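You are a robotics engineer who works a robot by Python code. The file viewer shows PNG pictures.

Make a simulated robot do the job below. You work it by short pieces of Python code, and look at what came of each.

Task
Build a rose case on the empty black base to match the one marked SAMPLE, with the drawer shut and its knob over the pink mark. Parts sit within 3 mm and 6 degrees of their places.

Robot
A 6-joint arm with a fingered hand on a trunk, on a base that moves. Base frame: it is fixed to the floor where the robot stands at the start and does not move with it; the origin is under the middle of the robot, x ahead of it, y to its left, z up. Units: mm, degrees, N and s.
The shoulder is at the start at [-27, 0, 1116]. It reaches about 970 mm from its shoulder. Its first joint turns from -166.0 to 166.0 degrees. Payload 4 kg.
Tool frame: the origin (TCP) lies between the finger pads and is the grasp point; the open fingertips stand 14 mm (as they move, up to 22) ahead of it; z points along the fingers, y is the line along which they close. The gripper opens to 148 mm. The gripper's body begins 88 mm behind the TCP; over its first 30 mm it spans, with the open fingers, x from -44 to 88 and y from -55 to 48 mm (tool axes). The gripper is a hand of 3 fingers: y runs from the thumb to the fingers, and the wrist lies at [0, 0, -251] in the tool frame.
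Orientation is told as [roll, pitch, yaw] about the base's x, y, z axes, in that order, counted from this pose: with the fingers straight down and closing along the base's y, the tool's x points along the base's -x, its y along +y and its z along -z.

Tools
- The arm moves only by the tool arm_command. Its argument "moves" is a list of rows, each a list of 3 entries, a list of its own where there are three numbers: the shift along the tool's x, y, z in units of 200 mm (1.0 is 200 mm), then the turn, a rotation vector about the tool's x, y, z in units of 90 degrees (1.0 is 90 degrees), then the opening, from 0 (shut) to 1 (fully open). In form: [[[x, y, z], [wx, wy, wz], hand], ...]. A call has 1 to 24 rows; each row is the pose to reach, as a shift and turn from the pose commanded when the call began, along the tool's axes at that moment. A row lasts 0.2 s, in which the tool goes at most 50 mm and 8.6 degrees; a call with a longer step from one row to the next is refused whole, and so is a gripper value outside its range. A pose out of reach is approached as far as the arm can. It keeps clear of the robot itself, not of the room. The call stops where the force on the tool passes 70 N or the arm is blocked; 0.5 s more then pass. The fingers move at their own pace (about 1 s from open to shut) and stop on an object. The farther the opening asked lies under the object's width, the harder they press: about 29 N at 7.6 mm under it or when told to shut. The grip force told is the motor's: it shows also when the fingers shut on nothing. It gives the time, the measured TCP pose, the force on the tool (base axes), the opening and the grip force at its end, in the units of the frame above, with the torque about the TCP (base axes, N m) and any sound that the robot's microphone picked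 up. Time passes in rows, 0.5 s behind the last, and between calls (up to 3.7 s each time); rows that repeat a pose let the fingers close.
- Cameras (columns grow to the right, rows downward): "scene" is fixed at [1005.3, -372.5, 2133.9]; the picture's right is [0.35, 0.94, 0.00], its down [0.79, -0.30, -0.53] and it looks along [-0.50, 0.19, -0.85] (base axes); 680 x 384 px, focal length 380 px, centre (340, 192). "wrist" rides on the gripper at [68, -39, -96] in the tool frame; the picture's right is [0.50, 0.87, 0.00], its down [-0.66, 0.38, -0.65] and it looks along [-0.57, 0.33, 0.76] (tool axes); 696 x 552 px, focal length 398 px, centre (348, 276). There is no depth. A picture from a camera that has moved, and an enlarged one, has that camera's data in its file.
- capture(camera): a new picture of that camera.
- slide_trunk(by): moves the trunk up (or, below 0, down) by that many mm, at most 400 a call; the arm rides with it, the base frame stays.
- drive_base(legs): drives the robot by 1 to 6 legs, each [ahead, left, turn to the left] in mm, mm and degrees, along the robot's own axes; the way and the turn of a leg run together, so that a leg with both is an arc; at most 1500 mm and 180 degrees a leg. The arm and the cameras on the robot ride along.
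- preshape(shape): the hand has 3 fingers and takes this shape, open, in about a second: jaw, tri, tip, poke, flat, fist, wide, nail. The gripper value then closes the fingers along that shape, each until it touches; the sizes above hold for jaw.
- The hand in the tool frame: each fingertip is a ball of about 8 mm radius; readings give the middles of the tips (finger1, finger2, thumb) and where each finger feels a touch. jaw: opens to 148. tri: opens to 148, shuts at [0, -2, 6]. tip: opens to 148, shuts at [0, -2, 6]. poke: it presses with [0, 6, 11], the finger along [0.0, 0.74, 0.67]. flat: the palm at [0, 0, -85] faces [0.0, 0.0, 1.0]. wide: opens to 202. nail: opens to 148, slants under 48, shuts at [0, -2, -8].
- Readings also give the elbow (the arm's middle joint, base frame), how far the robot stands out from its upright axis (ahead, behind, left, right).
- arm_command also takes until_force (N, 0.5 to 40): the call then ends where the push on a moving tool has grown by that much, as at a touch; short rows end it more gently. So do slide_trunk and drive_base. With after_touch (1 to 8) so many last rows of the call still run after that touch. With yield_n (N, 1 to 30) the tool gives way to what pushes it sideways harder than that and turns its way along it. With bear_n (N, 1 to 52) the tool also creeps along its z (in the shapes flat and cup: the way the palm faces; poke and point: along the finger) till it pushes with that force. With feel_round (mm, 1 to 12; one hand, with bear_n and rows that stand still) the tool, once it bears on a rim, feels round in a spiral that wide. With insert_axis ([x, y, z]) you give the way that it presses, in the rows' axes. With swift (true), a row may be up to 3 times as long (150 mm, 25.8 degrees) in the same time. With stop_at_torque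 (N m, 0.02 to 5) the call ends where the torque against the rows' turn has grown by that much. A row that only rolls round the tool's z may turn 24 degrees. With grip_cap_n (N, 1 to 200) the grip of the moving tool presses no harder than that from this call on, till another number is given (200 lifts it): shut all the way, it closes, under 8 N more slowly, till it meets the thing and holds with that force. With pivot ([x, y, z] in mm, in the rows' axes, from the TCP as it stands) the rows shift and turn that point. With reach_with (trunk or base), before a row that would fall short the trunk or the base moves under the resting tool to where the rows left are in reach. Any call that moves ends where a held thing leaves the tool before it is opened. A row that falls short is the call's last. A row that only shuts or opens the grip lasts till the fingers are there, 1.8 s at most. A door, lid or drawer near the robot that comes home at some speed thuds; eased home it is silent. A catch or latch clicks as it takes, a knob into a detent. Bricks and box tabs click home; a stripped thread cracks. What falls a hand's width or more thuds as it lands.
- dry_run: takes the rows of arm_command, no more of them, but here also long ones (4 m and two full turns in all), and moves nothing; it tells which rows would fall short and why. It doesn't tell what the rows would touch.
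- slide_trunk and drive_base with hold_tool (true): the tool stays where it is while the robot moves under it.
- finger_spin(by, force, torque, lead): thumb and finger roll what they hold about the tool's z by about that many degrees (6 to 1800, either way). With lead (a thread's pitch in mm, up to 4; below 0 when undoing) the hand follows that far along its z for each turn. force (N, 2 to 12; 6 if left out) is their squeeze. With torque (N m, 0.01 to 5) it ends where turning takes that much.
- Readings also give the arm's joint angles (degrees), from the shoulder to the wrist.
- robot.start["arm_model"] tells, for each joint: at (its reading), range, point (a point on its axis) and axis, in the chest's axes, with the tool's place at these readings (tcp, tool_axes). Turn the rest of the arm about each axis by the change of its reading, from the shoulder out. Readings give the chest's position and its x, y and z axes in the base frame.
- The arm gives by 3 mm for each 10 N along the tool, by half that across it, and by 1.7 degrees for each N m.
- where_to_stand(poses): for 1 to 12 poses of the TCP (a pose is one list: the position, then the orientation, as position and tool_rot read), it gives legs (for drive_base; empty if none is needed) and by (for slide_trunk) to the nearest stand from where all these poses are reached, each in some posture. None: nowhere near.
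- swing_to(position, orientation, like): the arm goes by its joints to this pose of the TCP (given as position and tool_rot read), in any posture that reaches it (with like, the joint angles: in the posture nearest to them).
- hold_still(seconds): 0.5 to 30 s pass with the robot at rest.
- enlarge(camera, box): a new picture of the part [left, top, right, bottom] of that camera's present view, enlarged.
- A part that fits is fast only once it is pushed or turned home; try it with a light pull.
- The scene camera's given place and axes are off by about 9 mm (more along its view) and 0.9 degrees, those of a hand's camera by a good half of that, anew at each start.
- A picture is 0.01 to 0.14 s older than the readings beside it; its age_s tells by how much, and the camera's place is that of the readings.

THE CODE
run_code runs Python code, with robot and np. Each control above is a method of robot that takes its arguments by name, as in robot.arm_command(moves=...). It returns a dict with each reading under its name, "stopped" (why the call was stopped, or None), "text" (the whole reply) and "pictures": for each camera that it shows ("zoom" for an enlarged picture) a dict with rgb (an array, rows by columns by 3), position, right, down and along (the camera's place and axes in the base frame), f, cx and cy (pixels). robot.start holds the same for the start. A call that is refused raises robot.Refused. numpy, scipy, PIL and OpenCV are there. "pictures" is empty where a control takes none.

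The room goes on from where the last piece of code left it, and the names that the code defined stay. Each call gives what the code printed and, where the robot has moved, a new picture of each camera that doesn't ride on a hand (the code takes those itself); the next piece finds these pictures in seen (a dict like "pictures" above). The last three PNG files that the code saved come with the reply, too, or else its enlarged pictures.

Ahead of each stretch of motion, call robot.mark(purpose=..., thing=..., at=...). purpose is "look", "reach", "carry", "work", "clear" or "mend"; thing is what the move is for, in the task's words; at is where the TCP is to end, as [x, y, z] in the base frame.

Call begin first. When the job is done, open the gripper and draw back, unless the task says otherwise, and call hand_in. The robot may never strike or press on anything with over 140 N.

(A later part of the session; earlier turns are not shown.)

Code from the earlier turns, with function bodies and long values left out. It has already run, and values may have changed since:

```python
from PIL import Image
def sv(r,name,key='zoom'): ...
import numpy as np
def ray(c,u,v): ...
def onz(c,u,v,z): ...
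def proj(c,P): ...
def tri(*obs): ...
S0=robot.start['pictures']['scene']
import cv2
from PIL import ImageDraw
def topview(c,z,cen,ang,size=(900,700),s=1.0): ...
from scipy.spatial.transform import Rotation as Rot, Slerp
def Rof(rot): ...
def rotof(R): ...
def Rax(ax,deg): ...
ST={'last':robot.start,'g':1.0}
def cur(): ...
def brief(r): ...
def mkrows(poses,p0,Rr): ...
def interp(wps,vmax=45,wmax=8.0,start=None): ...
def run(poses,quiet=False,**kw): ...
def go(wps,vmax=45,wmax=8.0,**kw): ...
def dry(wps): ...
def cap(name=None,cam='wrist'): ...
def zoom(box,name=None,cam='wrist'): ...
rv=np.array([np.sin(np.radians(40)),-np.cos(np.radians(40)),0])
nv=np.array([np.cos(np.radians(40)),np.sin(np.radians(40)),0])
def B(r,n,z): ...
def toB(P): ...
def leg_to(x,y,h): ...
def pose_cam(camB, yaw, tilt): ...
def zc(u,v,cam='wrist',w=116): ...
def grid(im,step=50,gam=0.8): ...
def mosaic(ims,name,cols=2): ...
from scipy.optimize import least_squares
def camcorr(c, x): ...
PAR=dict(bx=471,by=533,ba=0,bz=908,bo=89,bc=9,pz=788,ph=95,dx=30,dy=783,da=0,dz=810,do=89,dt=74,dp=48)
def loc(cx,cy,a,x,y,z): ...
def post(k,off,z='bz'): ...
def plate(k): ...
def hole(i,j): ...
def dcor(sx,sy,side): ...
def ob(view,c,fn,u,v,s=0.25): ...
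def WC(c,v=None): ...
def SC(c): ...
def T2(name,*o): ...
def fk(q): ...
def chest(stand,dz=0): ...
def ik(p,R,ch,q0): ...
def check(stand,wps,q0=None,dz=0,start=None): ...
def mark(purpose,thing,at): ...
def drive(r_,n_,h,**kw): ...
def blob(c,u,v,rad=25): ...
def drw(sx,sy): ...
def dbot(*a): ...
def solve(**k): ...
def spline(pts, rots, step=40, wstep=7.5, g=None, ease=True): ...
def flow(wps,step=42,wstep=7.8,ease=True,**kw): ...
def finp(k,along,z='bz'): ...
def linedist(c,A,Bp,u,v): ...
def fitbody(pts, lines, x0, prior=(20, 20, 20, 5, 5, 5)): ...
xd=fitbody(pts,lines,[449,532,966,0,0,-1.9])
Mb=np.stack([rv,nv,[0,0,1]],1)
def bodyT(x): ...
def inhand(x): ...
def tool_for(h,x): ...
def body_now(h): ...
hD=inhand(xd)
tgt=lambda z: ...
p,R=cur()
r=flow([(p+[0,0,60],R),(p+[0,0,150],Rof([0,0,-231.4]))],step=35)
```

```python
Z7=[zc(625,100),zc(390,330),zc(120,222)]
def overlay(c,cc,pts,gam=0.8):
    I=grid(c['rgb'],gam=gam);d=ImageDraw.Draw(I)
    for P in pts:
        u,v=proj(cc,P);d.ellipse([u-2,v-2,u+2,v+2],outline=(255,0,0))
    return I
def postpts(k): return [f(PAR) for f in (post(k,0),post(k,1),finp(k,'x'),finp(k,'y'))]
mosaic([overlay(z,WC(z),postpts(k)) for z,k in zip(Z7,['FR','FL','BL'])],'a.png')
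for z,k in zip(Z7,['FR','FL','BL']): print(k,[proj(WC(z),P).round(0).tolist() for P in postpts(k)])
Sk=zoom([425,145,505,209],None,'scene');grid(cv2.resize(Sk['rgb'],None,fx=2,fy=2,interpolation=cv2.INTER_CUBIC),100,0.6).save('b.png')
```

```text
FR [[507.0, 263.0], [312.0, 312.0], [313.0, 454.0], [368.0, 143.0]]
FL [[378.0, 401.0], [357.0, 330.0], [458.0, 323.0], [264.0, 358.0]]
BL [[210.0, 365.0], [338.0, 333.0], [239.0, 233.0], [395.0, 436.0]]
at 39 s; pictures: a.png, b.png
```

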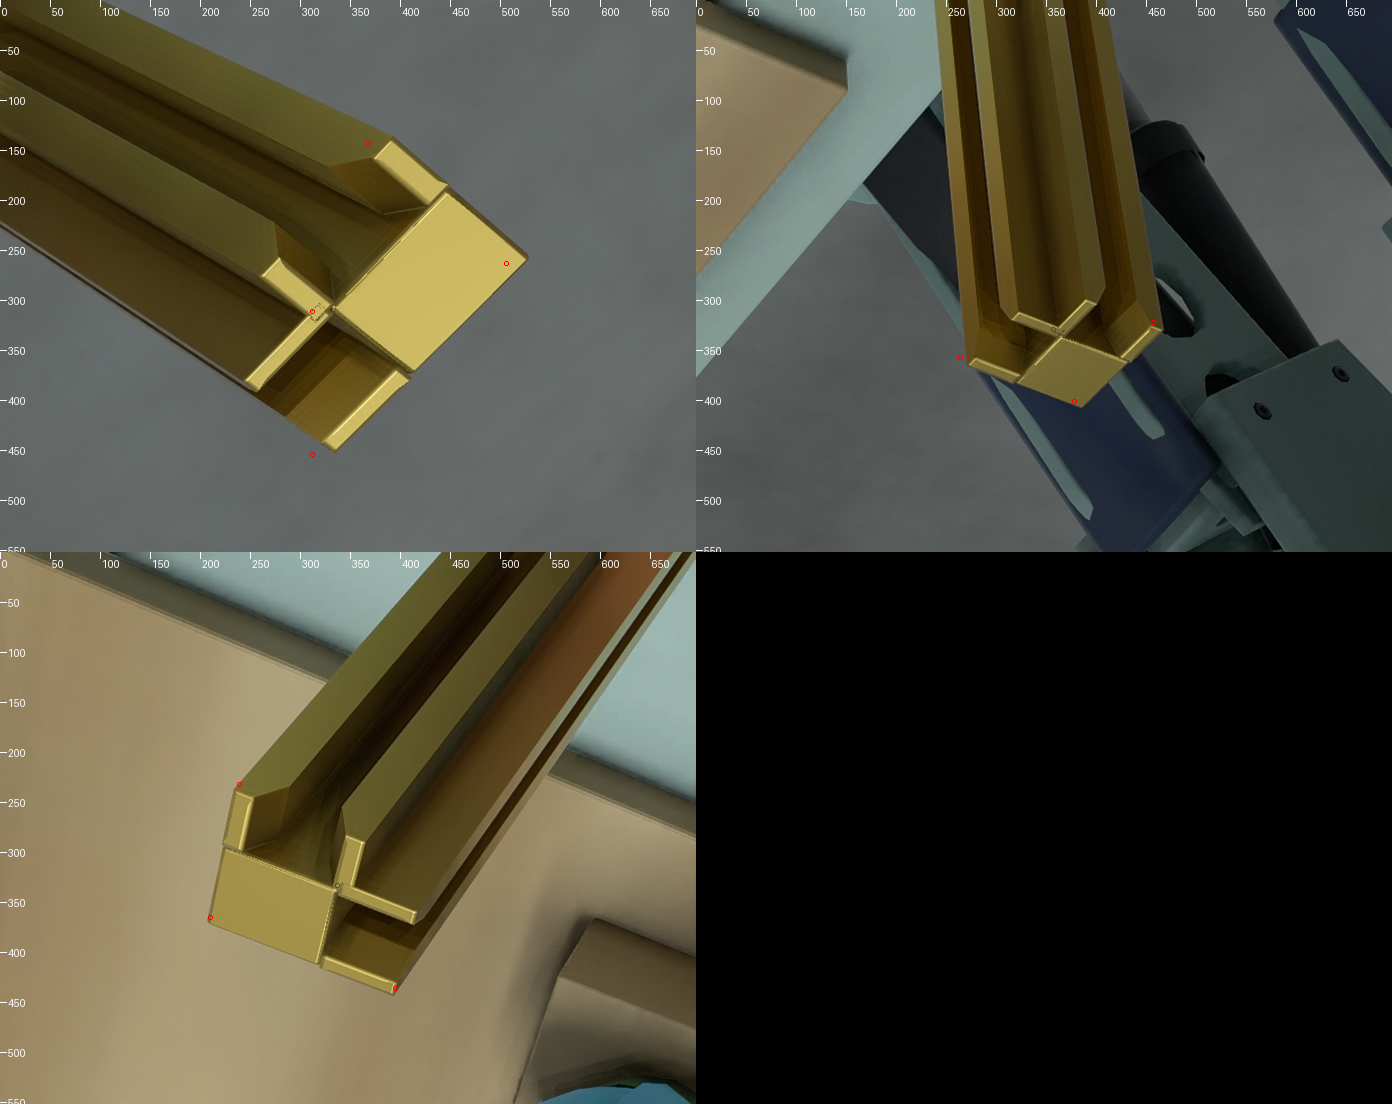

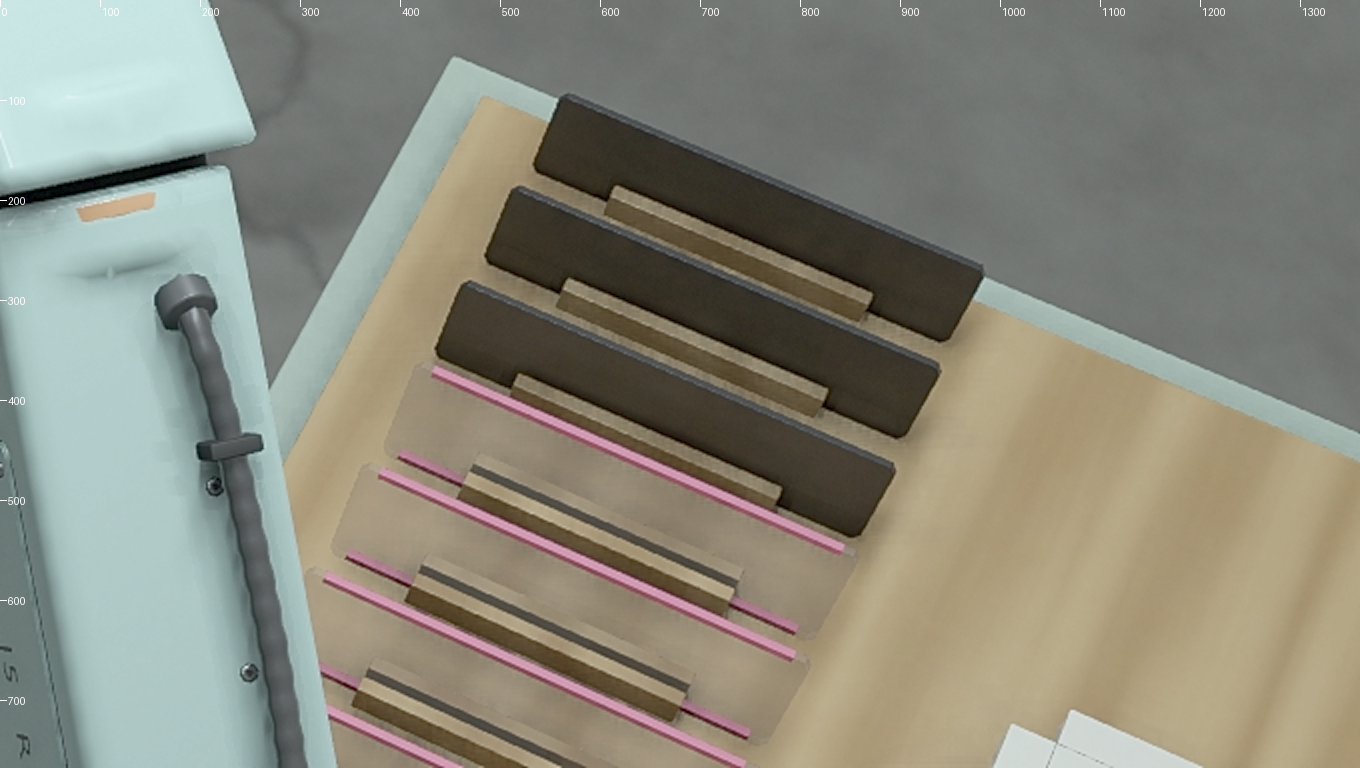

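```python
for k,z,uvs in [('FR',Z7[0],[(529,258),(332,309),(335,452),(392,139)]),('FL',Z7[1],[(386,407),(365,337),(467,330),(272,365)]),('BL',Z7[2],[(208,370),(337,339),(235,238),(395,443)])]:
    for f,uv in zip((post(k,0),post(k,1),finp(k,'x'),finp(k,'y')),uvs): ob('W7',z,f,*uv,.4)
solve()
sk=SC(Sk);zb=PAR['wz']-41
for nm,tn,tf,bn,bf in [('1',(466,282),(896,468),(433,357),(858,541)),('2',(515,187),(942,369),(482,260),(903,441)),('3',(563,95),(985,271),(531,168),(946,345))]:
    a=toB(onz(sk,bn[0]/2,bn[1]/2,zb));b=toB(onz(sk,bf[0]/2,bf[1]/2,zb))
    print(nm,a,b,np.linalg.norm(a-b),[(h,toB(onz(sk,tn[0]/2,tn[1]/2,zb+h))[:2],toB(onz(sk,tf[0]/2,tf[1]/2,zb+h))[:2]) for h in (44,)])
```

```text
wrist [ 0.97  0.49  0.41  0.34 -0.56  1.09] scene [  1.07   0.99   0.68  -8.1    1.32 -10.87]
{'W0': [-0.1, 0.05, 0.01, -0.36, 0.08, 0.0], 'W3': [0.03, -0.0, 0.03, -0.03, 0.31, -0.48], 'W4': [-0.01, 0.07, -0.04, 0.27, -0.11, -0.12], 'W5': [-0.03, -0.05, -0.01, -0.11, 0.12, 0.18], 'W6': [0.05, 0.03, -0.0, 0.06, -0.12, -0.11], 'W7': [0.03, -0.04, 0.03, -0.14, -0.21, 0.54]}
{'bx': 449.5, 'by': 536.11, 'ba': -1.42, 'bz': 904.54, 'bo': 90.33, 'bc': 8.58, 'pz': 790.39, 'ph': 96.67, 'dx': 15.1, 'dy': 791.83, 'da': -1.59, 'dz': 819.92, 'do': 90.68, 'dt': 74.87, 'dp': 49.91, 'wx': -173.75, 'wy': 770.35, 'wa': -2.36, 'wz': 825.28, 'ww': 74.19, 'wl': 84.75, 'dth': 13.71, 'fin': 6.12}
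1 [-141.4   477.12  784.28] [-137.6   638.48  784.28] 161.3994316663742 [(44, array([-143.51,  477.79]), array([-138.86,  637.44]))]
2 [-192.41  477.92  784.28] [-187.84  639.88  784.28] 162.0290053140064 [(44, array([-193.11,  478.86]), array([-188.27,  639.29]))]
3 [-242.65  479.53  784.28] [-237.44  641.21  784.28] 161.75763094413634 [(44, array([-242.62,  480.11]), array([-238.2 ,  640.38]))]
at 39 s; pictures: none, as the robot has not moved
```

```python
RW=Rof([0,0,-141.6]);pw=B(-137,558,862)
mark('reach','black wall panel',B(-137,558,826))
r=robot.preshape(shape='jaw');ST['last']=r;ST['g']=1.0
r=flow([(B(200,545,955),Rof([0,0,-190]),0.6),(B(-90,556,905),Rof([0,0,-146]),0.22),(pw,RW,0.2)],step=45)
print(r['fingertips'],toB(cur()[0]))
W8=cap('a.png');s=zoom([425,145,505,209],'b.png','scene')
```

```text
t 43.5 pos [339.6, 462.3, 864.2] rot [0.0, 0.0, -141.6] F [0.0, -0.7, 0.9] T [-0.05, -0.01, 0.0] w 29.3 ff 0.1 J [-28.0, 31.4, 0.0, 108.8, -7.1, 33.0, 125.4] base [179.5, 35.2, 40.5]  
    {"joints allow a turn about the tool's z of": [40.0, -290.0], 'stops so far': 1}
[[18.4, 11.1, 5.2], [-19.2, 10.8, 5.5], [-0.5, -22.2, 6.1]] [-135.85  557.31  864.2 ]
at 43 s; pictures: scene, a.png, b.png
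```

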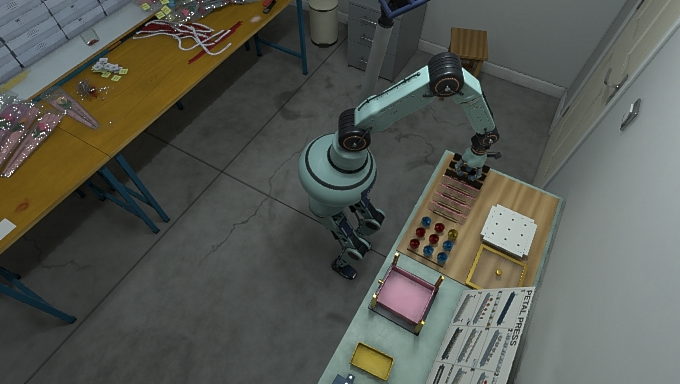

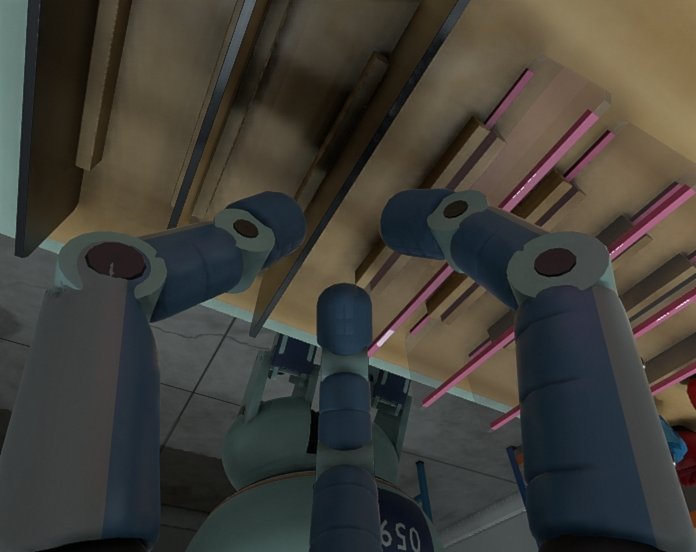

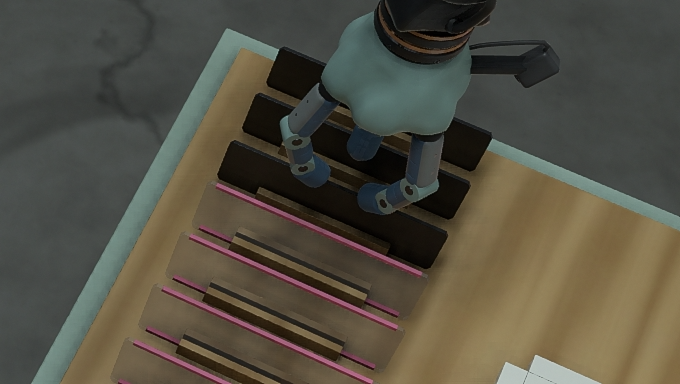

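```python
Z8=[zc(268,315),zc(440,46),zc(40,230),zc(350,170)]
def panelpts(rc,nc,ang,ztop,L=161.5,H=44,t=3): return [loc(rc,nc,ang,sx*t/2,sy*L/2,ztop-h) for sx in(-1,1) for sy in np.linspace(-1,1,21) for h in (0,)]+[loc(rc,nc,ang,-t/2,sy*L/2,ztop-H) for sy in (-1,1)]
PP=panelpts(-141,558,-1.6,828.5)+panelpts(-241.5,560.3,-1.6,828.5)
mosaic([overlay(z,WC(z),PP,0.6) for z in Z8],'a.png')
```

```text
at 43 s; pictures: a.png
```

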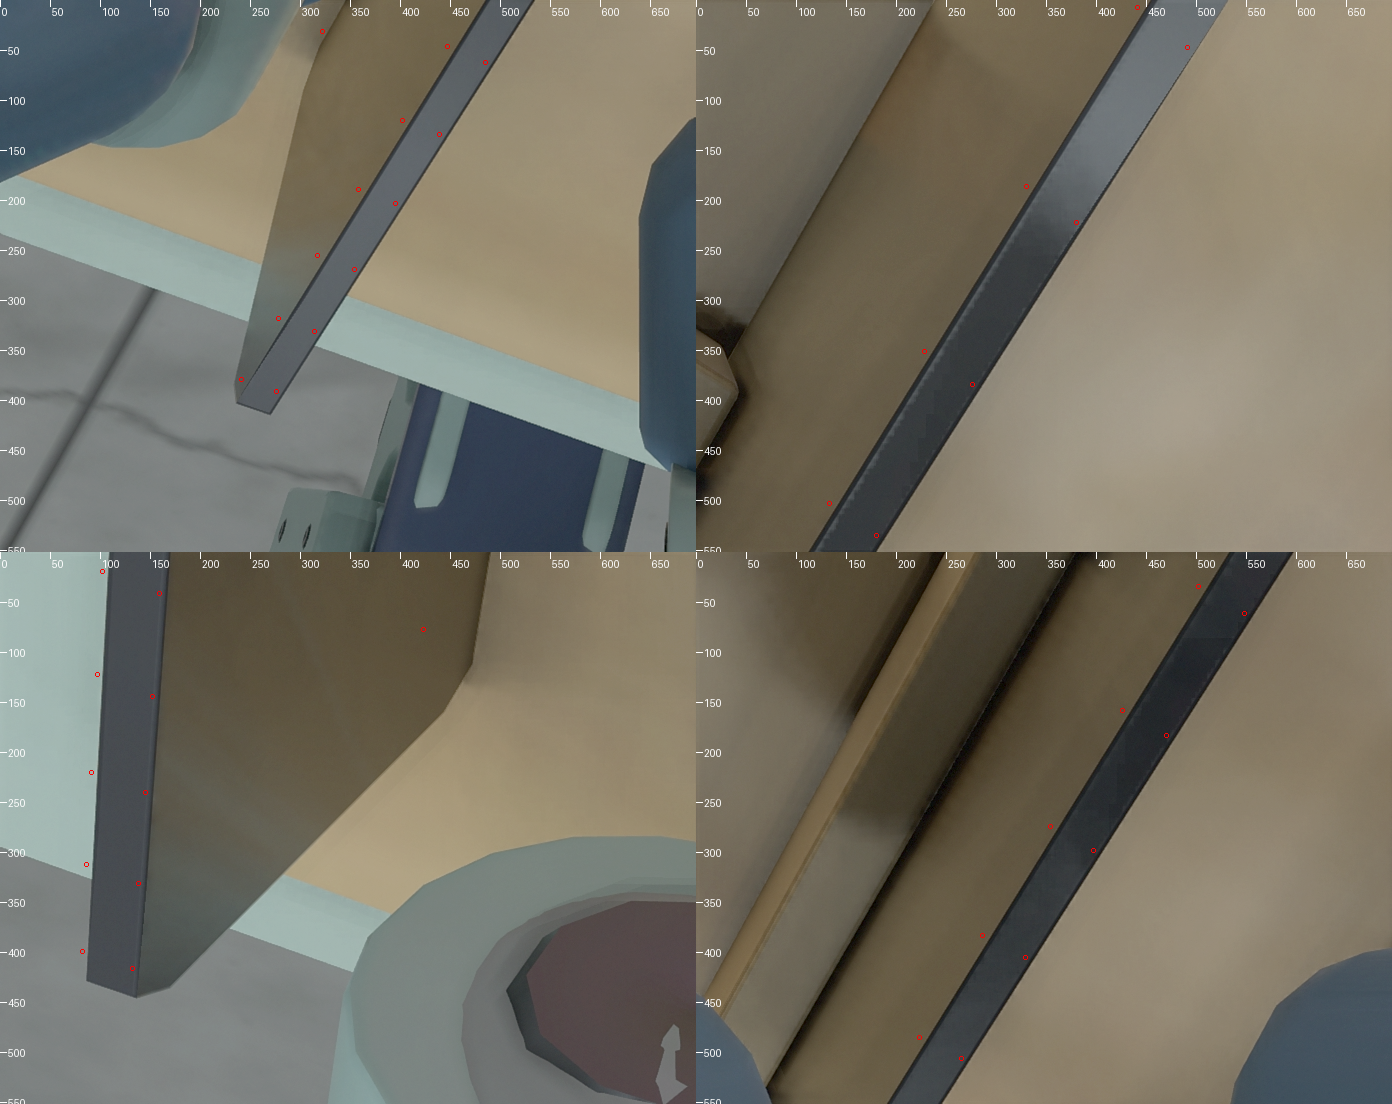

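```python
z8=[WC(z) for z in Z8]
def f(x):
    r1,n1,r3,n3,a,zt,L,H,t,cx,cz=x;o=[]
    P1=lambda X,Y,Z:loc(r1,n1,a,X,Y,zt+Z);P3=lambda X,Y,Z:loc(r3,n3,a,X,Y,zt+Z)
    for c,P,uv in [(z8[0],P1(-t/2,-L/2+cx,0),(237,403)),(z8[0],P1(t/2,-L/2+cx,0),(270,415)),(z8[2],P3(-t/2,-L/2+cx,0),(87,429)),(z8[2],P3(t/2,-L/2+cx,0),(137,446)),(z8[2],P3(t/2,-L/2,-cz),(169,437)),(z8[2],P3(t/2,-L/2,-H+cz),(445,160)),(z8[2],P3(t/2,-L/2+cx,-H),(473,111))]:
        o+=list((proj(c,P)-uv)/6/.5)
    o+=[linedist(z8[1],P1(t/2,-80,0),P1(t/2,80,0),533,0)/.5,linedist(z8[1],P1(-t/2,-80,0),P1(-t/2,80,0),447,0)/.5,linedist(z8[3],P1(t/2,-80,0),P1(t/2,80,0),246,552)/.5]
    for P,tn,tf,bn,bf in [(P1,(466,282),(896,468),(433,357),(858,541)),(P3,(563,95),(985,271),(531,168),(946,345))]:
        for l,uv in [((t/2,-L/2,0),tn),((t/2,L/2,0),tf),((t/2,-L/2,-H),bn),((t/2,L/2,-H),bf)]: o+=list((proj(sk,P(*l))-np.array(uv)/2)/6/.25)
    return np.array(o)
s=least_squares(f,[-141,558,-241.5,560,-1.6,829,161.5,44,3,3,3]);print(s.x,s.fun.round(1))
```

```text
[-141.39  556.98 -239.81  559.31   -1.46  831.66  162.06   44.41    3.06
    2.17    3.82] [-0.4 -0.4  0.7 -0.3 -0.7 -0.   0.1  0.3  0.4 -0.7  0.6 -0.9  0.4  0.5
  0.4 -1.1 -0.  -1.4 -1.5  1.2 -0.9 -0.2 -2.3  0.5 -1.9 -1.5 -1.1  0.5
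 -0.6 -1.1 -0.6 -0.3 -1.1]
at 43 s; pictures: none, as the robot has not moved
```

```python
RW=Rof([0,0,-141.46]);pg=B(-138.2,557,828)
r=go([(pg,RW,0.17)],vmax=14)
p,R=cur();print(toB(p))
r=run([(pg,RW,0.0)]*3);print(r['fingertips'],toB(cur()[0]))
c=cap('a.png');s=zoom([425,145,505,209],'b.png','scene')
```

```text
t 44.5 pos [338.9, 465.1, 827.3] rot [0.0, 0.0, -141.7] F [0.3, 0.2, 0.0] T [-0.03, 0.0, 0.03] w 24.3 ff 0.1 J [-27.9, 36.0, 0.0, 108.3, -7.8, 29.0, 126.3] base [179.5, 35.2, 40.5]  
    {"joints allow a turn about the tool's z of": [40.0, -300.0], 'stops so far': 1}
[-138.45  558.57  827.3 ]
t 45.6 pos [336.0, 463.1, 830.3] rot [-0.1, 0.4, -141.3] F [0.0, -0.4, 1.0] T [-0.01, 0.01, 0.0] w 0.2 ff 2.8 J [-28.0, 35.4, 0.0, 109.2, -8.0, 28.1, 126.1] base [179.5, 35.2, 40.5]  
    {'mean force': [-0.1, 0.23, 0.64], 'touch': [[9.3, -0.9, 6.6], [-8.3, -1.5, 6.9], [-0.5, -3.8, 6.8]], "joints allow a turn about the tool's z of": [40.0, -300.0], 'stops so far': 1}
[[9.4, 5.5, 6.8], [-8.7, 5.9, 6.6], [0.4, -9.8, 7.3]] [-138.78  555.07  830.3 ]
at 46 s; pictures: scene, a.png, b.png
```

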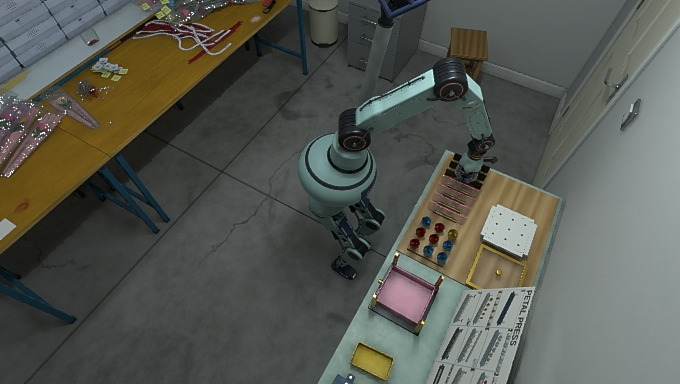

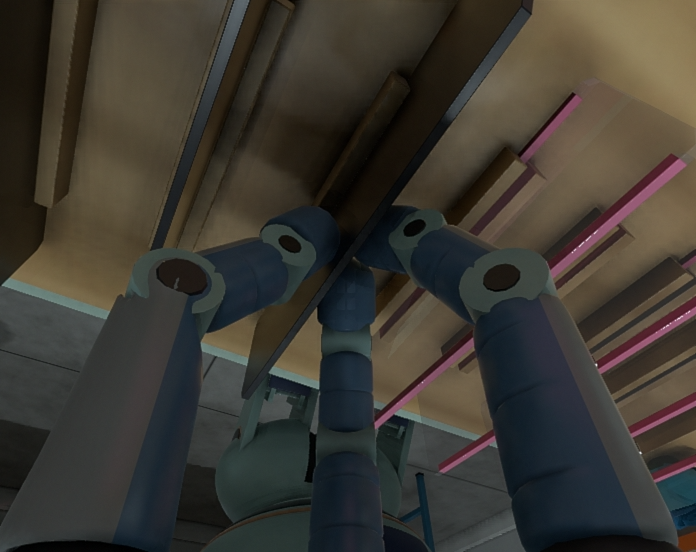

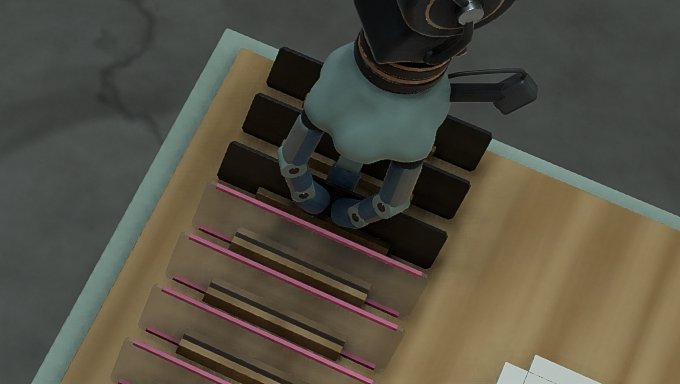

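```python
def camM(c): return np.stack([c['right'],c['down'],c['along']],1).astype(float)
p,R=cur();c=cap();print('camT',R.T@(c['position']-p),'\n',(R.T@camM(c)).round(4).tolist())
mark('carry','black wall panel',B(449.5-86,538,845))
r=run([(p,R,0.0)]*2+interp([(p+[0,0,30],R,0.0)],10));print(r['fingertips'],toB(cur()[0]))
p,R=cur();c=cap('a.png');print('camT',R.T@(c['position']-p),'\n',(R.T@camM(c)).round(4).tolist())
```

```text
camT [ 68.74 -39.55 -95.85] 
 [[0.5028, -0.653, -0.5663], [0.8644, 0.3821, 0.3268], [0.003, -0.6538, 0.7566]]
t 47.0 pos [336.1, 462.9, 858.3] rot [-0.1, 0.4, -141.3] F [-0.3, 0.9, 0.6] T [-0.02, 0.04, 0.0] w 0.0 ff 20.4 J [-28.2, 31.8, 0.0, 109.5, -7.3, 31.3, 125.4] base [179.5, 35.2, 40.5]  
    {'touch': [[2.9, 1.5, 5.3], [-2.7, 2.8, 4.8], [0.2, -3.1, 6.1]], "joints allow a turn about the tool's z of": [40.0, -290.0], 'stops so far': 1}
[[5.0, 5.3, 4.5], [-6.4, 4.7, 5.3], [0.1, -8.0, 6.1]] [-138.56  555.01  858.3 ]
camT [ 68.36 -39.23 -96.36] 
 [[0.5019, -0.654, -0.5661], [0.8649, 0.3812, 0.3266], [0.0022, -0.6535, 0.7569]]
at 47 s; pictures: scene, a.png
```

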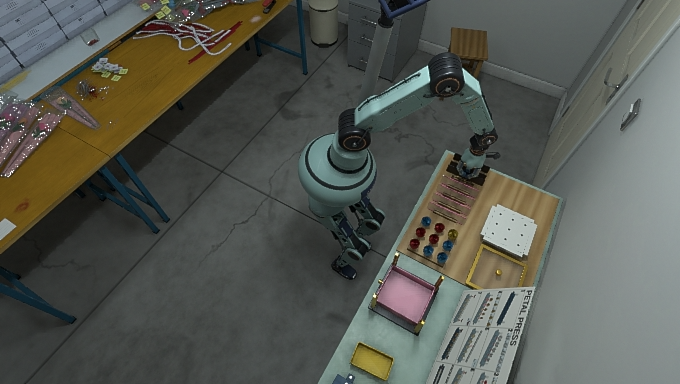

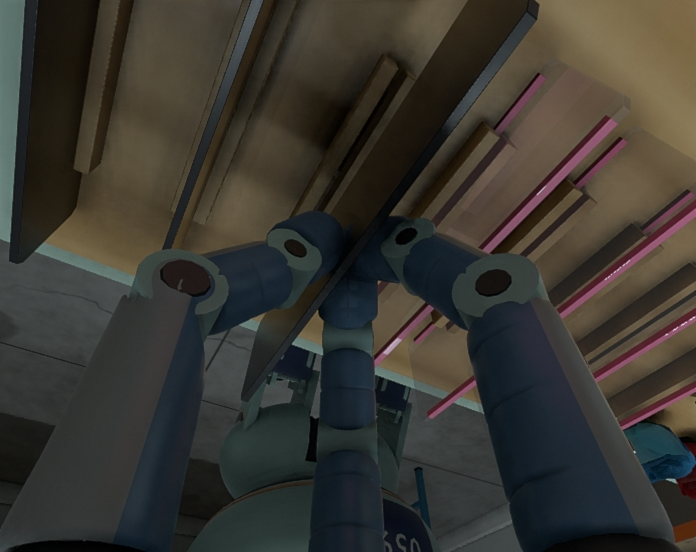

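```python
CAMT=np.array([68.3,-39.35,-96.2])
_a=np.array([-0.5658,0.3267,0.7571]);_r=np.array([0.5,0.8660,0]);MCT=np.stack([_r,np.cross(_a,_r),_a],1)
def toolpose(c):
    U,_,Vt=np.linalg.svd(camM(c)@MCT.T);R=U@Vt;return c['position']-R@CAMT,R
def meas():
    c=cap();return toolpose(c)
ST['cmd']=meas()
def cur(): return ST['cmd']
def run(poses,quiet=False,alpha=0.5,**kw):
    p0,Rr=ST['cmd'];r=None
    k=int(np.ceil(len(poses)/24));m=int(np.ceil(len(poses)/k))
    for i in range(0,len(poses),m):
        ch=poses[i:i+m]
        r=robot.arm_command(moves=mkrows(ch,p0,Rr),**kw);ST['last']=r;ST['g']=ch[-1][2]
        if r['stopped']: break
        p0,Rr=ch[-1][0],ch[-1][1]
    pm,Rm=meas();ST['meas']=(pm,Rm)
    if r['stopped'] or 'bear_n' in kw or 'yield_n' in kw: ST['cmd']=(pm,Rm)
    else:
        e=pm-p0;er=Rot.from_matrix(Rm@Rr.T).as_rotvec()
        if not quiet: print('  track err',Mb.T@e,np.degrees(Mb.T@er))
        ST['cmd']=(p0+alpha*e,Rot.from_rotvec(alpha*er).as_matrix()@Rr)
    if not quiet: brief(r)
    return r
def brief(r):
    print('t',r['t'],'B',toB(np.array(r['position'])).round(1),'rot',r['tool_rot'],'F',(Mb.T@np.array(r.get('mean force',r['wrist_force']))).round(1),'T',(Mb.T@np.array(r['torque'])).round(2),'w',r['grip_width'],'ff',r['finger_force'],'J',r['joint angles'],('STOP '+r['stopped']) if r['stopped'] else '')
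    extra={k:v for k,v in r.items() if k not in robot.start.keys() and not k.startswith(('joints allow','stop','mean'))}
    if extra: print('   ',extra)
def inhand(x):
    p,R=meas();P,Q=bodyT(np.array(x,float));return R.T@(P-p),R.T@Q
def body_now(h):
    p,R=meas();return np.r_[Mb.T@(p+R@h[0]),Rot.from_matrix(Mb.T@R@h[1]).as_euler('xyz',degrees=True)]
def slot(side):
    s=PAR['bo']-PAR['bc']/2;x,y={'L':(-s,0),'R':(s,0),'B':(0,s),'F':(0,-s)}[side]
    return toB(loc(PAR['bx'],PAR['by'],PAR['ba'],x,y,0))[:2]
print({k:slot(k) for k in 'LRBF'})
sl=slot('L');pt=B(sl[0]+2,sl[1]-2,960)
r=flow([(B(-120,555,905),RW),(B(100,548,965),RW),(B(300,540,975),RW),(pt,RW)],step=45)
W9=cap('a.png');S9=zoom([360,225,460,305],None,'scene');grid(cv2.resize(S9['rgb'],None,fx=2,fy=2,interpolation=cv2.INTER_CUBIC),100,0.6).save('b.png')
```

```text
{'L': array([363.49, 538.23]), 'R': array([535.52, 533.98]), 'B': array([451.63, 622.12]), 'F': array([447.38, 450.09])}
  track err [ 0.95 -0.56 -0.04] [-0.44 -0.03 -0.13]
t 50.3 B [365.4 535.6 960.5] rot [0.1, -0.3, -141.8] F [ 0.7  0.2 -0.2] T [ 0.   -0.01  0.03] w 0.0 ff 20.0 J [35.8, 22.6, 0.0, 104.8, 6.2, 46.4, 52.0] 
    {'touch': [None, None, [0.5, -3.1, 6.8]]}
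at 50 s; pictures: scene, a.png, b.png
```

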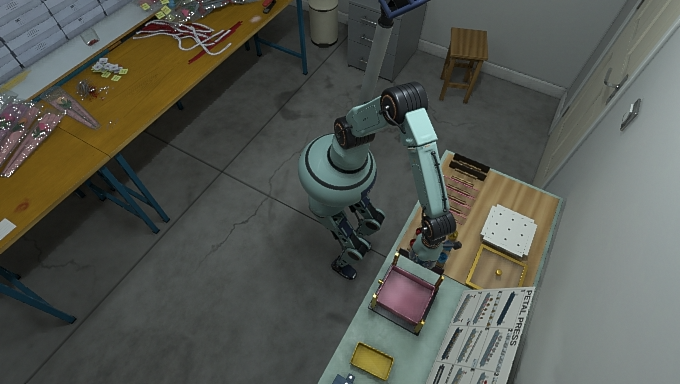

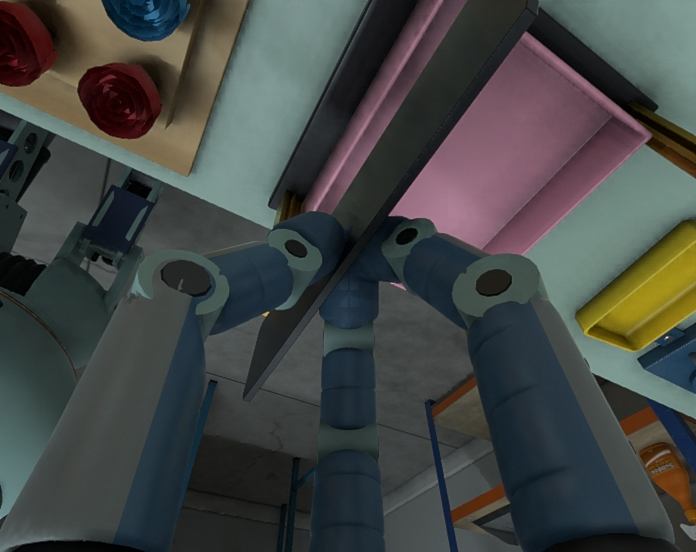

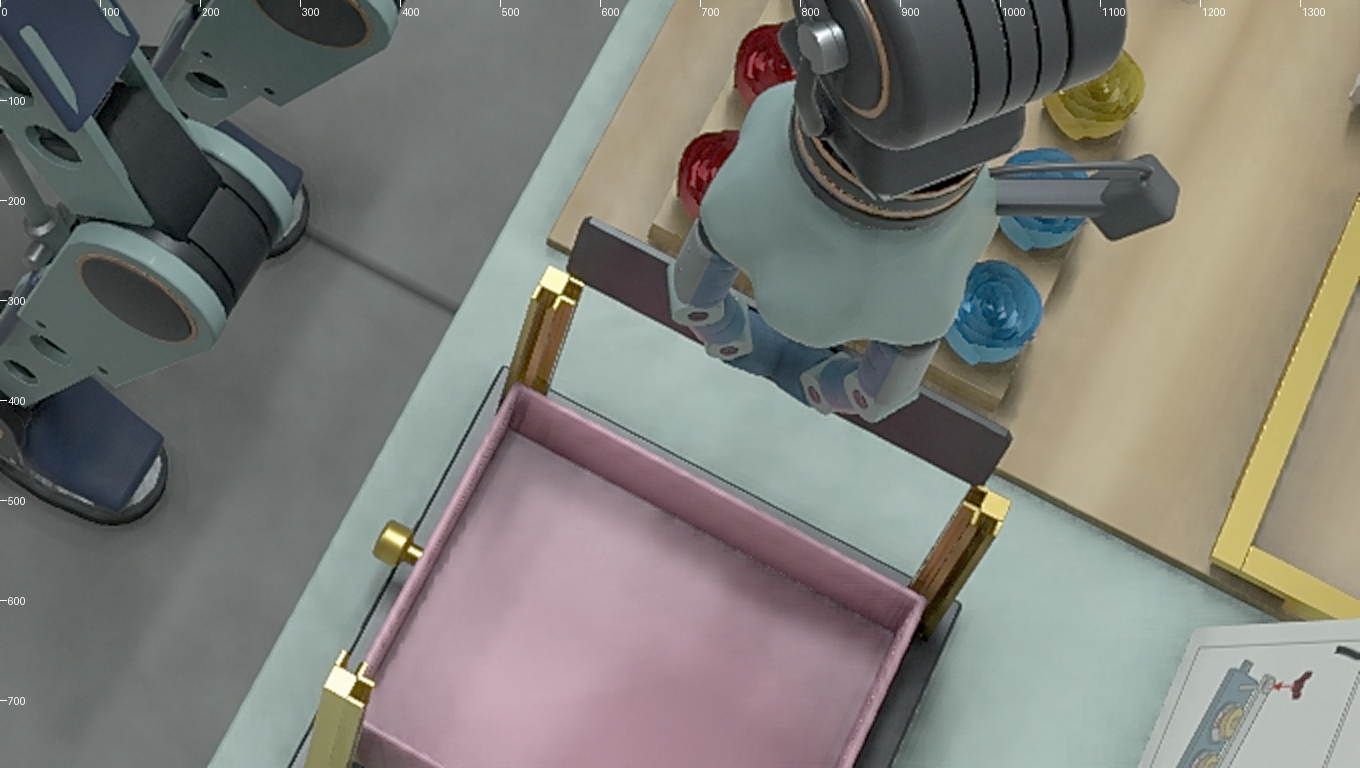

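```python
def wallverts(L=162,H=44.4,t=3,cx=2.1,cz=3.9):
    return [(sx*t/2,sy*y,z) for sx in(-1,1) for sy in(-1,1) for y,z in((L/2-cx,0),(L/2,-cz),(L/2,-H+cz),(L/2-cx,-H))]
def Wx(x,l): return Mb@(np.array(x[:3])+Rot.from_euler('xyz',x[3:6],degrees=True).as_matrix()@np.array(l,float))
from scipy.spatial import ConvexHull
from scipy import ndimage as ni
def edgefit(cams,V,x0,rad=(14,8,5),prior=(5,5,5,4,4,4),okfn=None,name='a.png',thr=1.2):
    V=np.array(V,float);x=np.array(x0,float);x0=x.copy()
    ims=[ni.gaussian_filter(c['rgb'].astype(float),(1.2,1.2,0)) for c in cams]
    for rd in rad:
        S=[]
        for ci,c in enumerate(cams):
            uv=np.array([proj(c,Wx(x,v)) for v in V]);h=ConvexHull(uv).vertices;H,W=c['rgb'].shape[:2]
            for a,b in zip(h,np.roll(h,-1)):
                d=uv[b]-uv[a];ln=np.linalg.norm(d)
                if ln<14: continue
                d/=ln;nr=np.array([d[1],-d[0]])
                for s in np.arange(7,ln-6,12):
                    q=uv[a]+d*s
                    if not(rd+3<q[0]<W-rd-3 and rd+3<q[1]<H-rd-3): continue
                    if okfn and not okfn(ci,q): continue
                    ts=np.arange(-rd,rd+.01,.5);pr=0
                    for o in(-4,-2,0,2,4):
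                        pp=q[None]+d*o+ts[:,None]*nr
                        pr=pr+np.stack([ni.map_coordinates(ims[ci][...,k],[pp[:,1]-.5,pp[:,0]-.5],order=1) for k in range(3)],1)/5
                    g=np.linalg.norm(np.gradient(pr,axis=0),axis=1)*2;gw=g*np.exp(-.5*(ts/(rd*.9))**2);k=np.argmax(gw)
                    if g[k]<thr or k in(0,len(ts)-1): continue
                    S.append((ci,a,b,q+nr*ts[k]))
        def f(x,det=False):
            Wv=[Wx(x,v) for v in V];UV=[[proj(c,w) for w in Wv] for c in cams];o=[]
            for ci,a,b,q in S:
                d=UV[ci][b]-UV[ci][a];e=q-UV[ci][a];o.append((d[0]*e[1]-d[1]*e[0])/np.linalg.norm(d))
            return np.array(o) if det else np.r_[np.array(o)/2,(x-x0)/prior]
        s=least_squares(f,x,loss='cauchy');x=s.x
    e=f(x,True);print('fit',x,'inl',[(int(sum(1 for k,t in enumerate(S) if t[0]==ci and abs(e[k])<3)),sum(1 for t in S if t[0]==ci)) for ci in range(len(cams))])
    out=[]
    for ci,c in enumerate(cams):
        I=grid(c['rgb'],gam=.6);d=ImageDraw.Draw(I);uv=np.array([proj(c,Wx(x,v)) for v in V]);h=ConvexHull(uv).vertices
        for a,b in zip(h,np.roll(h,-1)): d.line([tuple(uv[a]),tuple(uv[b])],fill=(255,255,0))
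        for k,t in enumerate(S):
            if t[0]==ci: d.ellipse([t[3][0]-2,t[3][1]-2,t[3][0]+2,t[3][1]+2],fill=(0,255,0) if abs(e[k])<3 else (255,0,0))
        J=Image.new('RGB',(696,552));J.paste(I);out.append(J)
    mosaic(out,name);return x
def wallcams(x,H=44.4,L=162):
    w=WC(cap());S=SC(S0);cams=[]
    p,R=meas();sg=1 if (R[:,0]@(Wx(x,(0,1,0))-Wx(x,(0,0,0))))>0 else -1
    for l in [(0,sg*72,-8),(0,sg*35,-H/2),(0,-sg*70,-12)]:
        cams.append(WC(zc(*proj(w,Wx(x,l)),w=140)))
    u,v=proj(S,Wx(x,(0,0,-H/2)));cams.append(SC(zc(u,v,'scene',w=100)))
    return cams
p,R=meas();x0=np.r_[toB(p)+[-1.5,2,2],0,0,-1.8]
cams=wallcams(x0);xw=edgefit(cams,wallverts(),x0,rad=(30,16,8,5))
```

```text
fit [364.72 536.21 961.49  -0.22  -1.73  -1.67] inl [(75, 76), (100, 100), (88, 88), (48, 48)]
at 50 s; pictures: a.png
```

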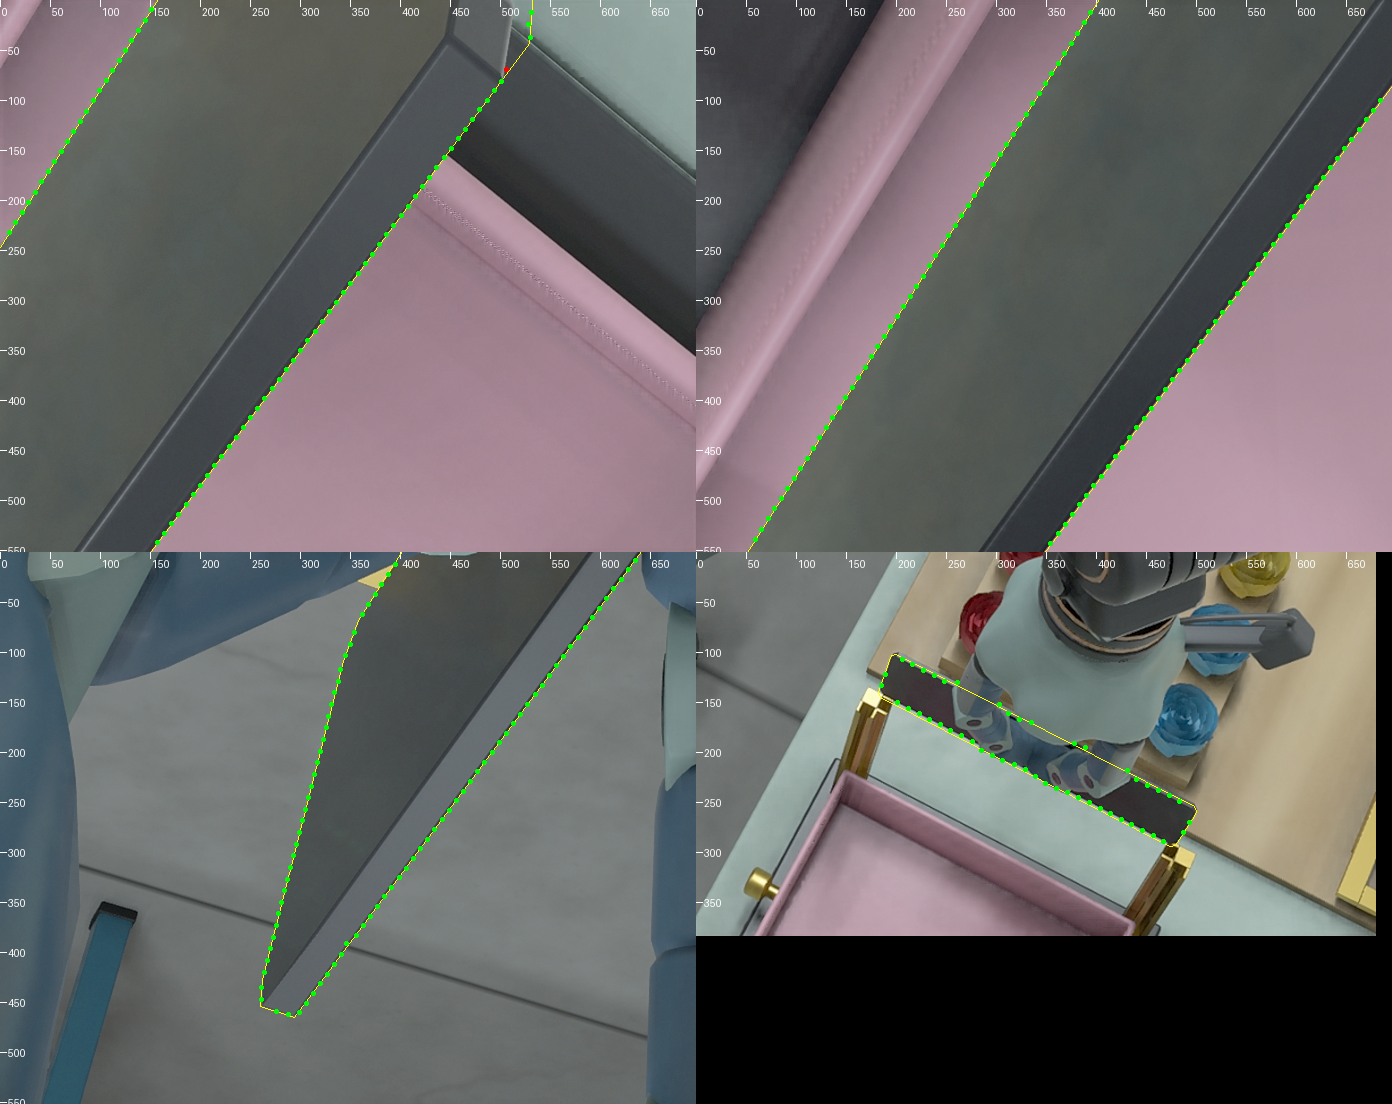

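```python
hW=inhand(xw)
def wt(side,z): 
    s=slot(side);return [s[0],s[1],z,0,0,PAR['ba']+(90 if side in'BF' else 0)]
r=go([tool_for(hW,wt('L',952))],vmax=5);print(body_now(hW),wt('L',952))
```

```text
track err [-1.4   1.5   1.04] [-0.19 -0.13  0.15]
t 51.0 B [363.9 538.6 950.1] rot [-1.6, -0.4, -141.3] F [ 0.3  0.4 -0.9] T [ 0.02  0.02 -0.02] w 0.0 ff 19.6 J [35.9, 24.2, 0.0, 104.0, 7.9, 46.6, 50.2] 
    {'touch': [None, None, [-0.2, -3.4, 6.4]]}
[362.08 539.73 953.03  -0.18  -0.13  -1.27] [np.float64(363.4877121237541), np.float64(538.2332327800843), 952, 0, 0, np.float64(-1.4168601930663123)]
at 51 s; pictures: scene
```

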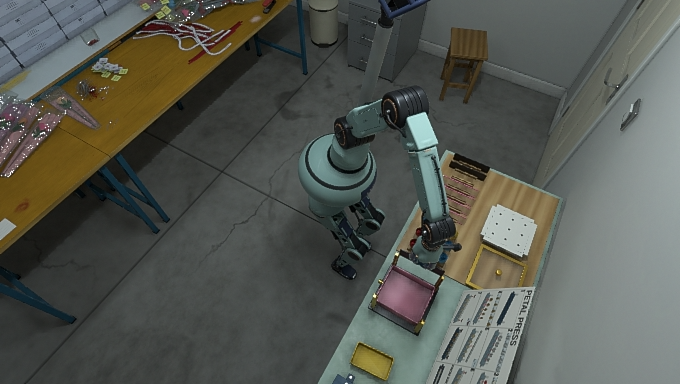

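```python
print(toB(meas()[0]),toB(cur()[0]))
x0=body_now(hW);cams=wallcams(x0);xw=edgefit(cams,wallverts(),x0,rad=(10,6,4))
xs=edgefit(cams[3:],wallverts(),x0,rad=(8,5,4),prior=(5,5,.3,.2,.2,4),name='b.png')
grid(cv2.resize(cams[3]['rgb'],None,fx=2,fy=2,interpolation=cv2.INTER_CUBIC),100,0.6).save('b.png')
```

```text
[363.76 539.21 951.45] [364.46 538.46 950.94]
fit [362.41 538.6  951.99  -0.37  -0.03  -1.34] inl [(81, 81), (101, 101), (84, 84), (35, 42)]
fit [364.01 539.56 953.02  -0.18  -0.05  -0.37] inl [(36, 45)]
at 51 s; pictures: a.png, b.png
```

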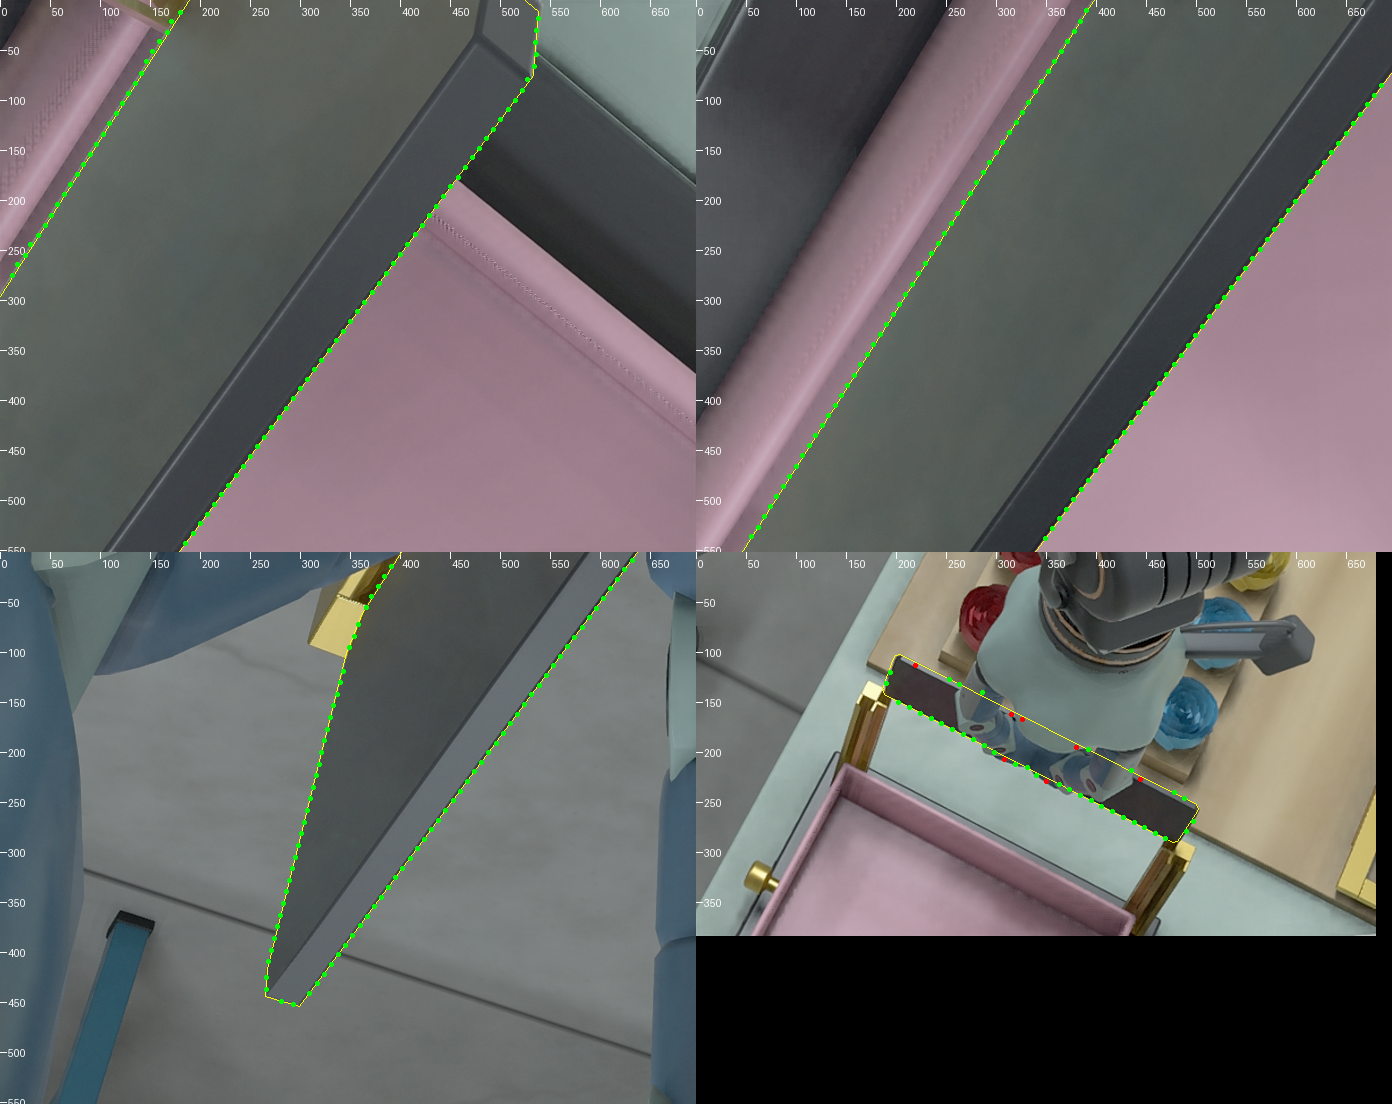

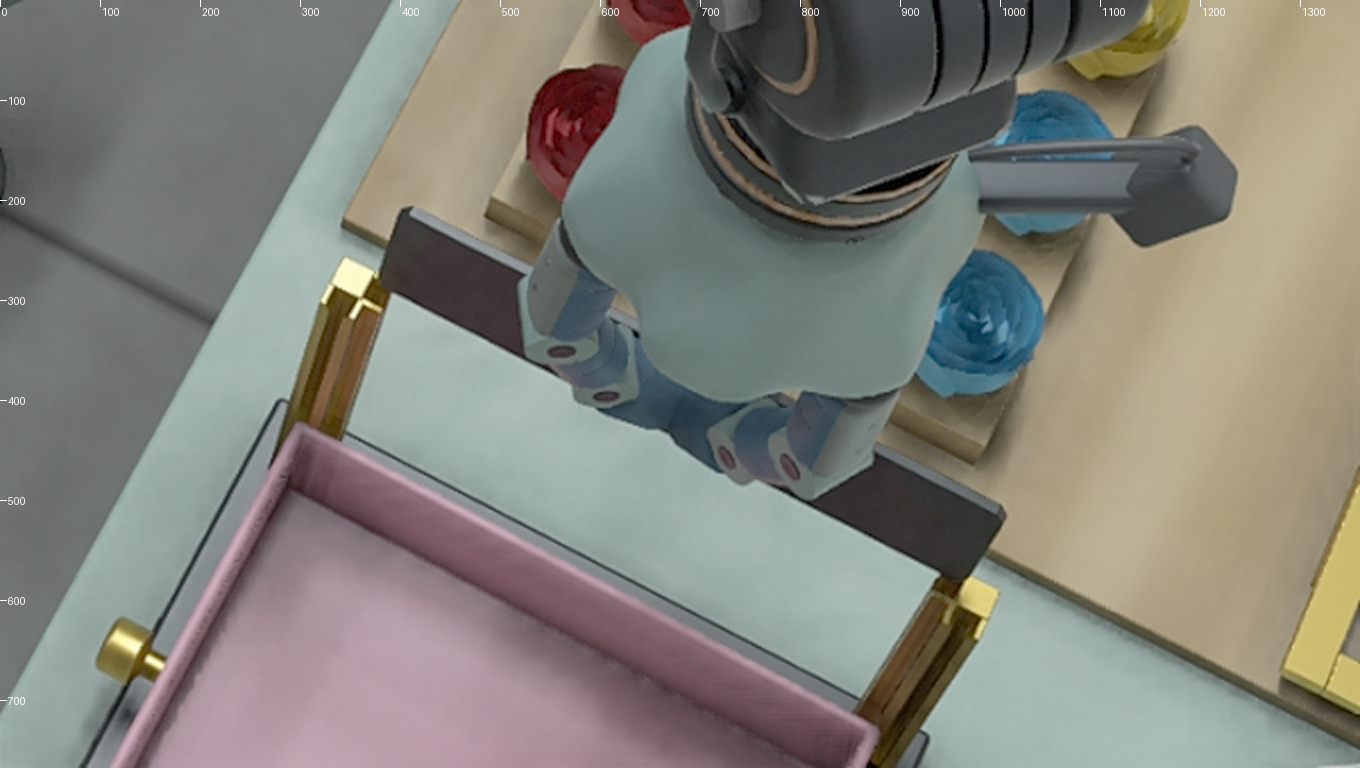

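```python
hW=inhand(xw)
r=go([tool_for(hW,wt('L',930))],vmax=4,until_force=5);print(body_now(hW))
if not r['stopped']:
    r=go([tool_for(hW,wt('L',848))],vmax=10,until_force=6);print(body_now(hW))
c=cap('a.png');zoom([360,235,460,315],'b.png','scene');
```

```text
t 52.5 B [364.9 538.8 938.8] rot [-1.8, 0.1, -141.3] F [-0.3 -1.7  0.9] T [ 0.04 -0.05  0.04] w 0.0 ff 20.2 J [36.1, 25.3, 0.0, 104.7, 8.8, 44.7, 49.2] STOP stopped in row 5: the force on the tool changed by as much as was asked; the commanded pose now lies on the row's line, as far along as the tool got
    {'touch': [None, None, [0.0, -3.6, 6.3]]}
[363.31 537.65 939.4    0.05   0.09  -1.33]
at 53 s; pictures: scene, a.png, b.png
```

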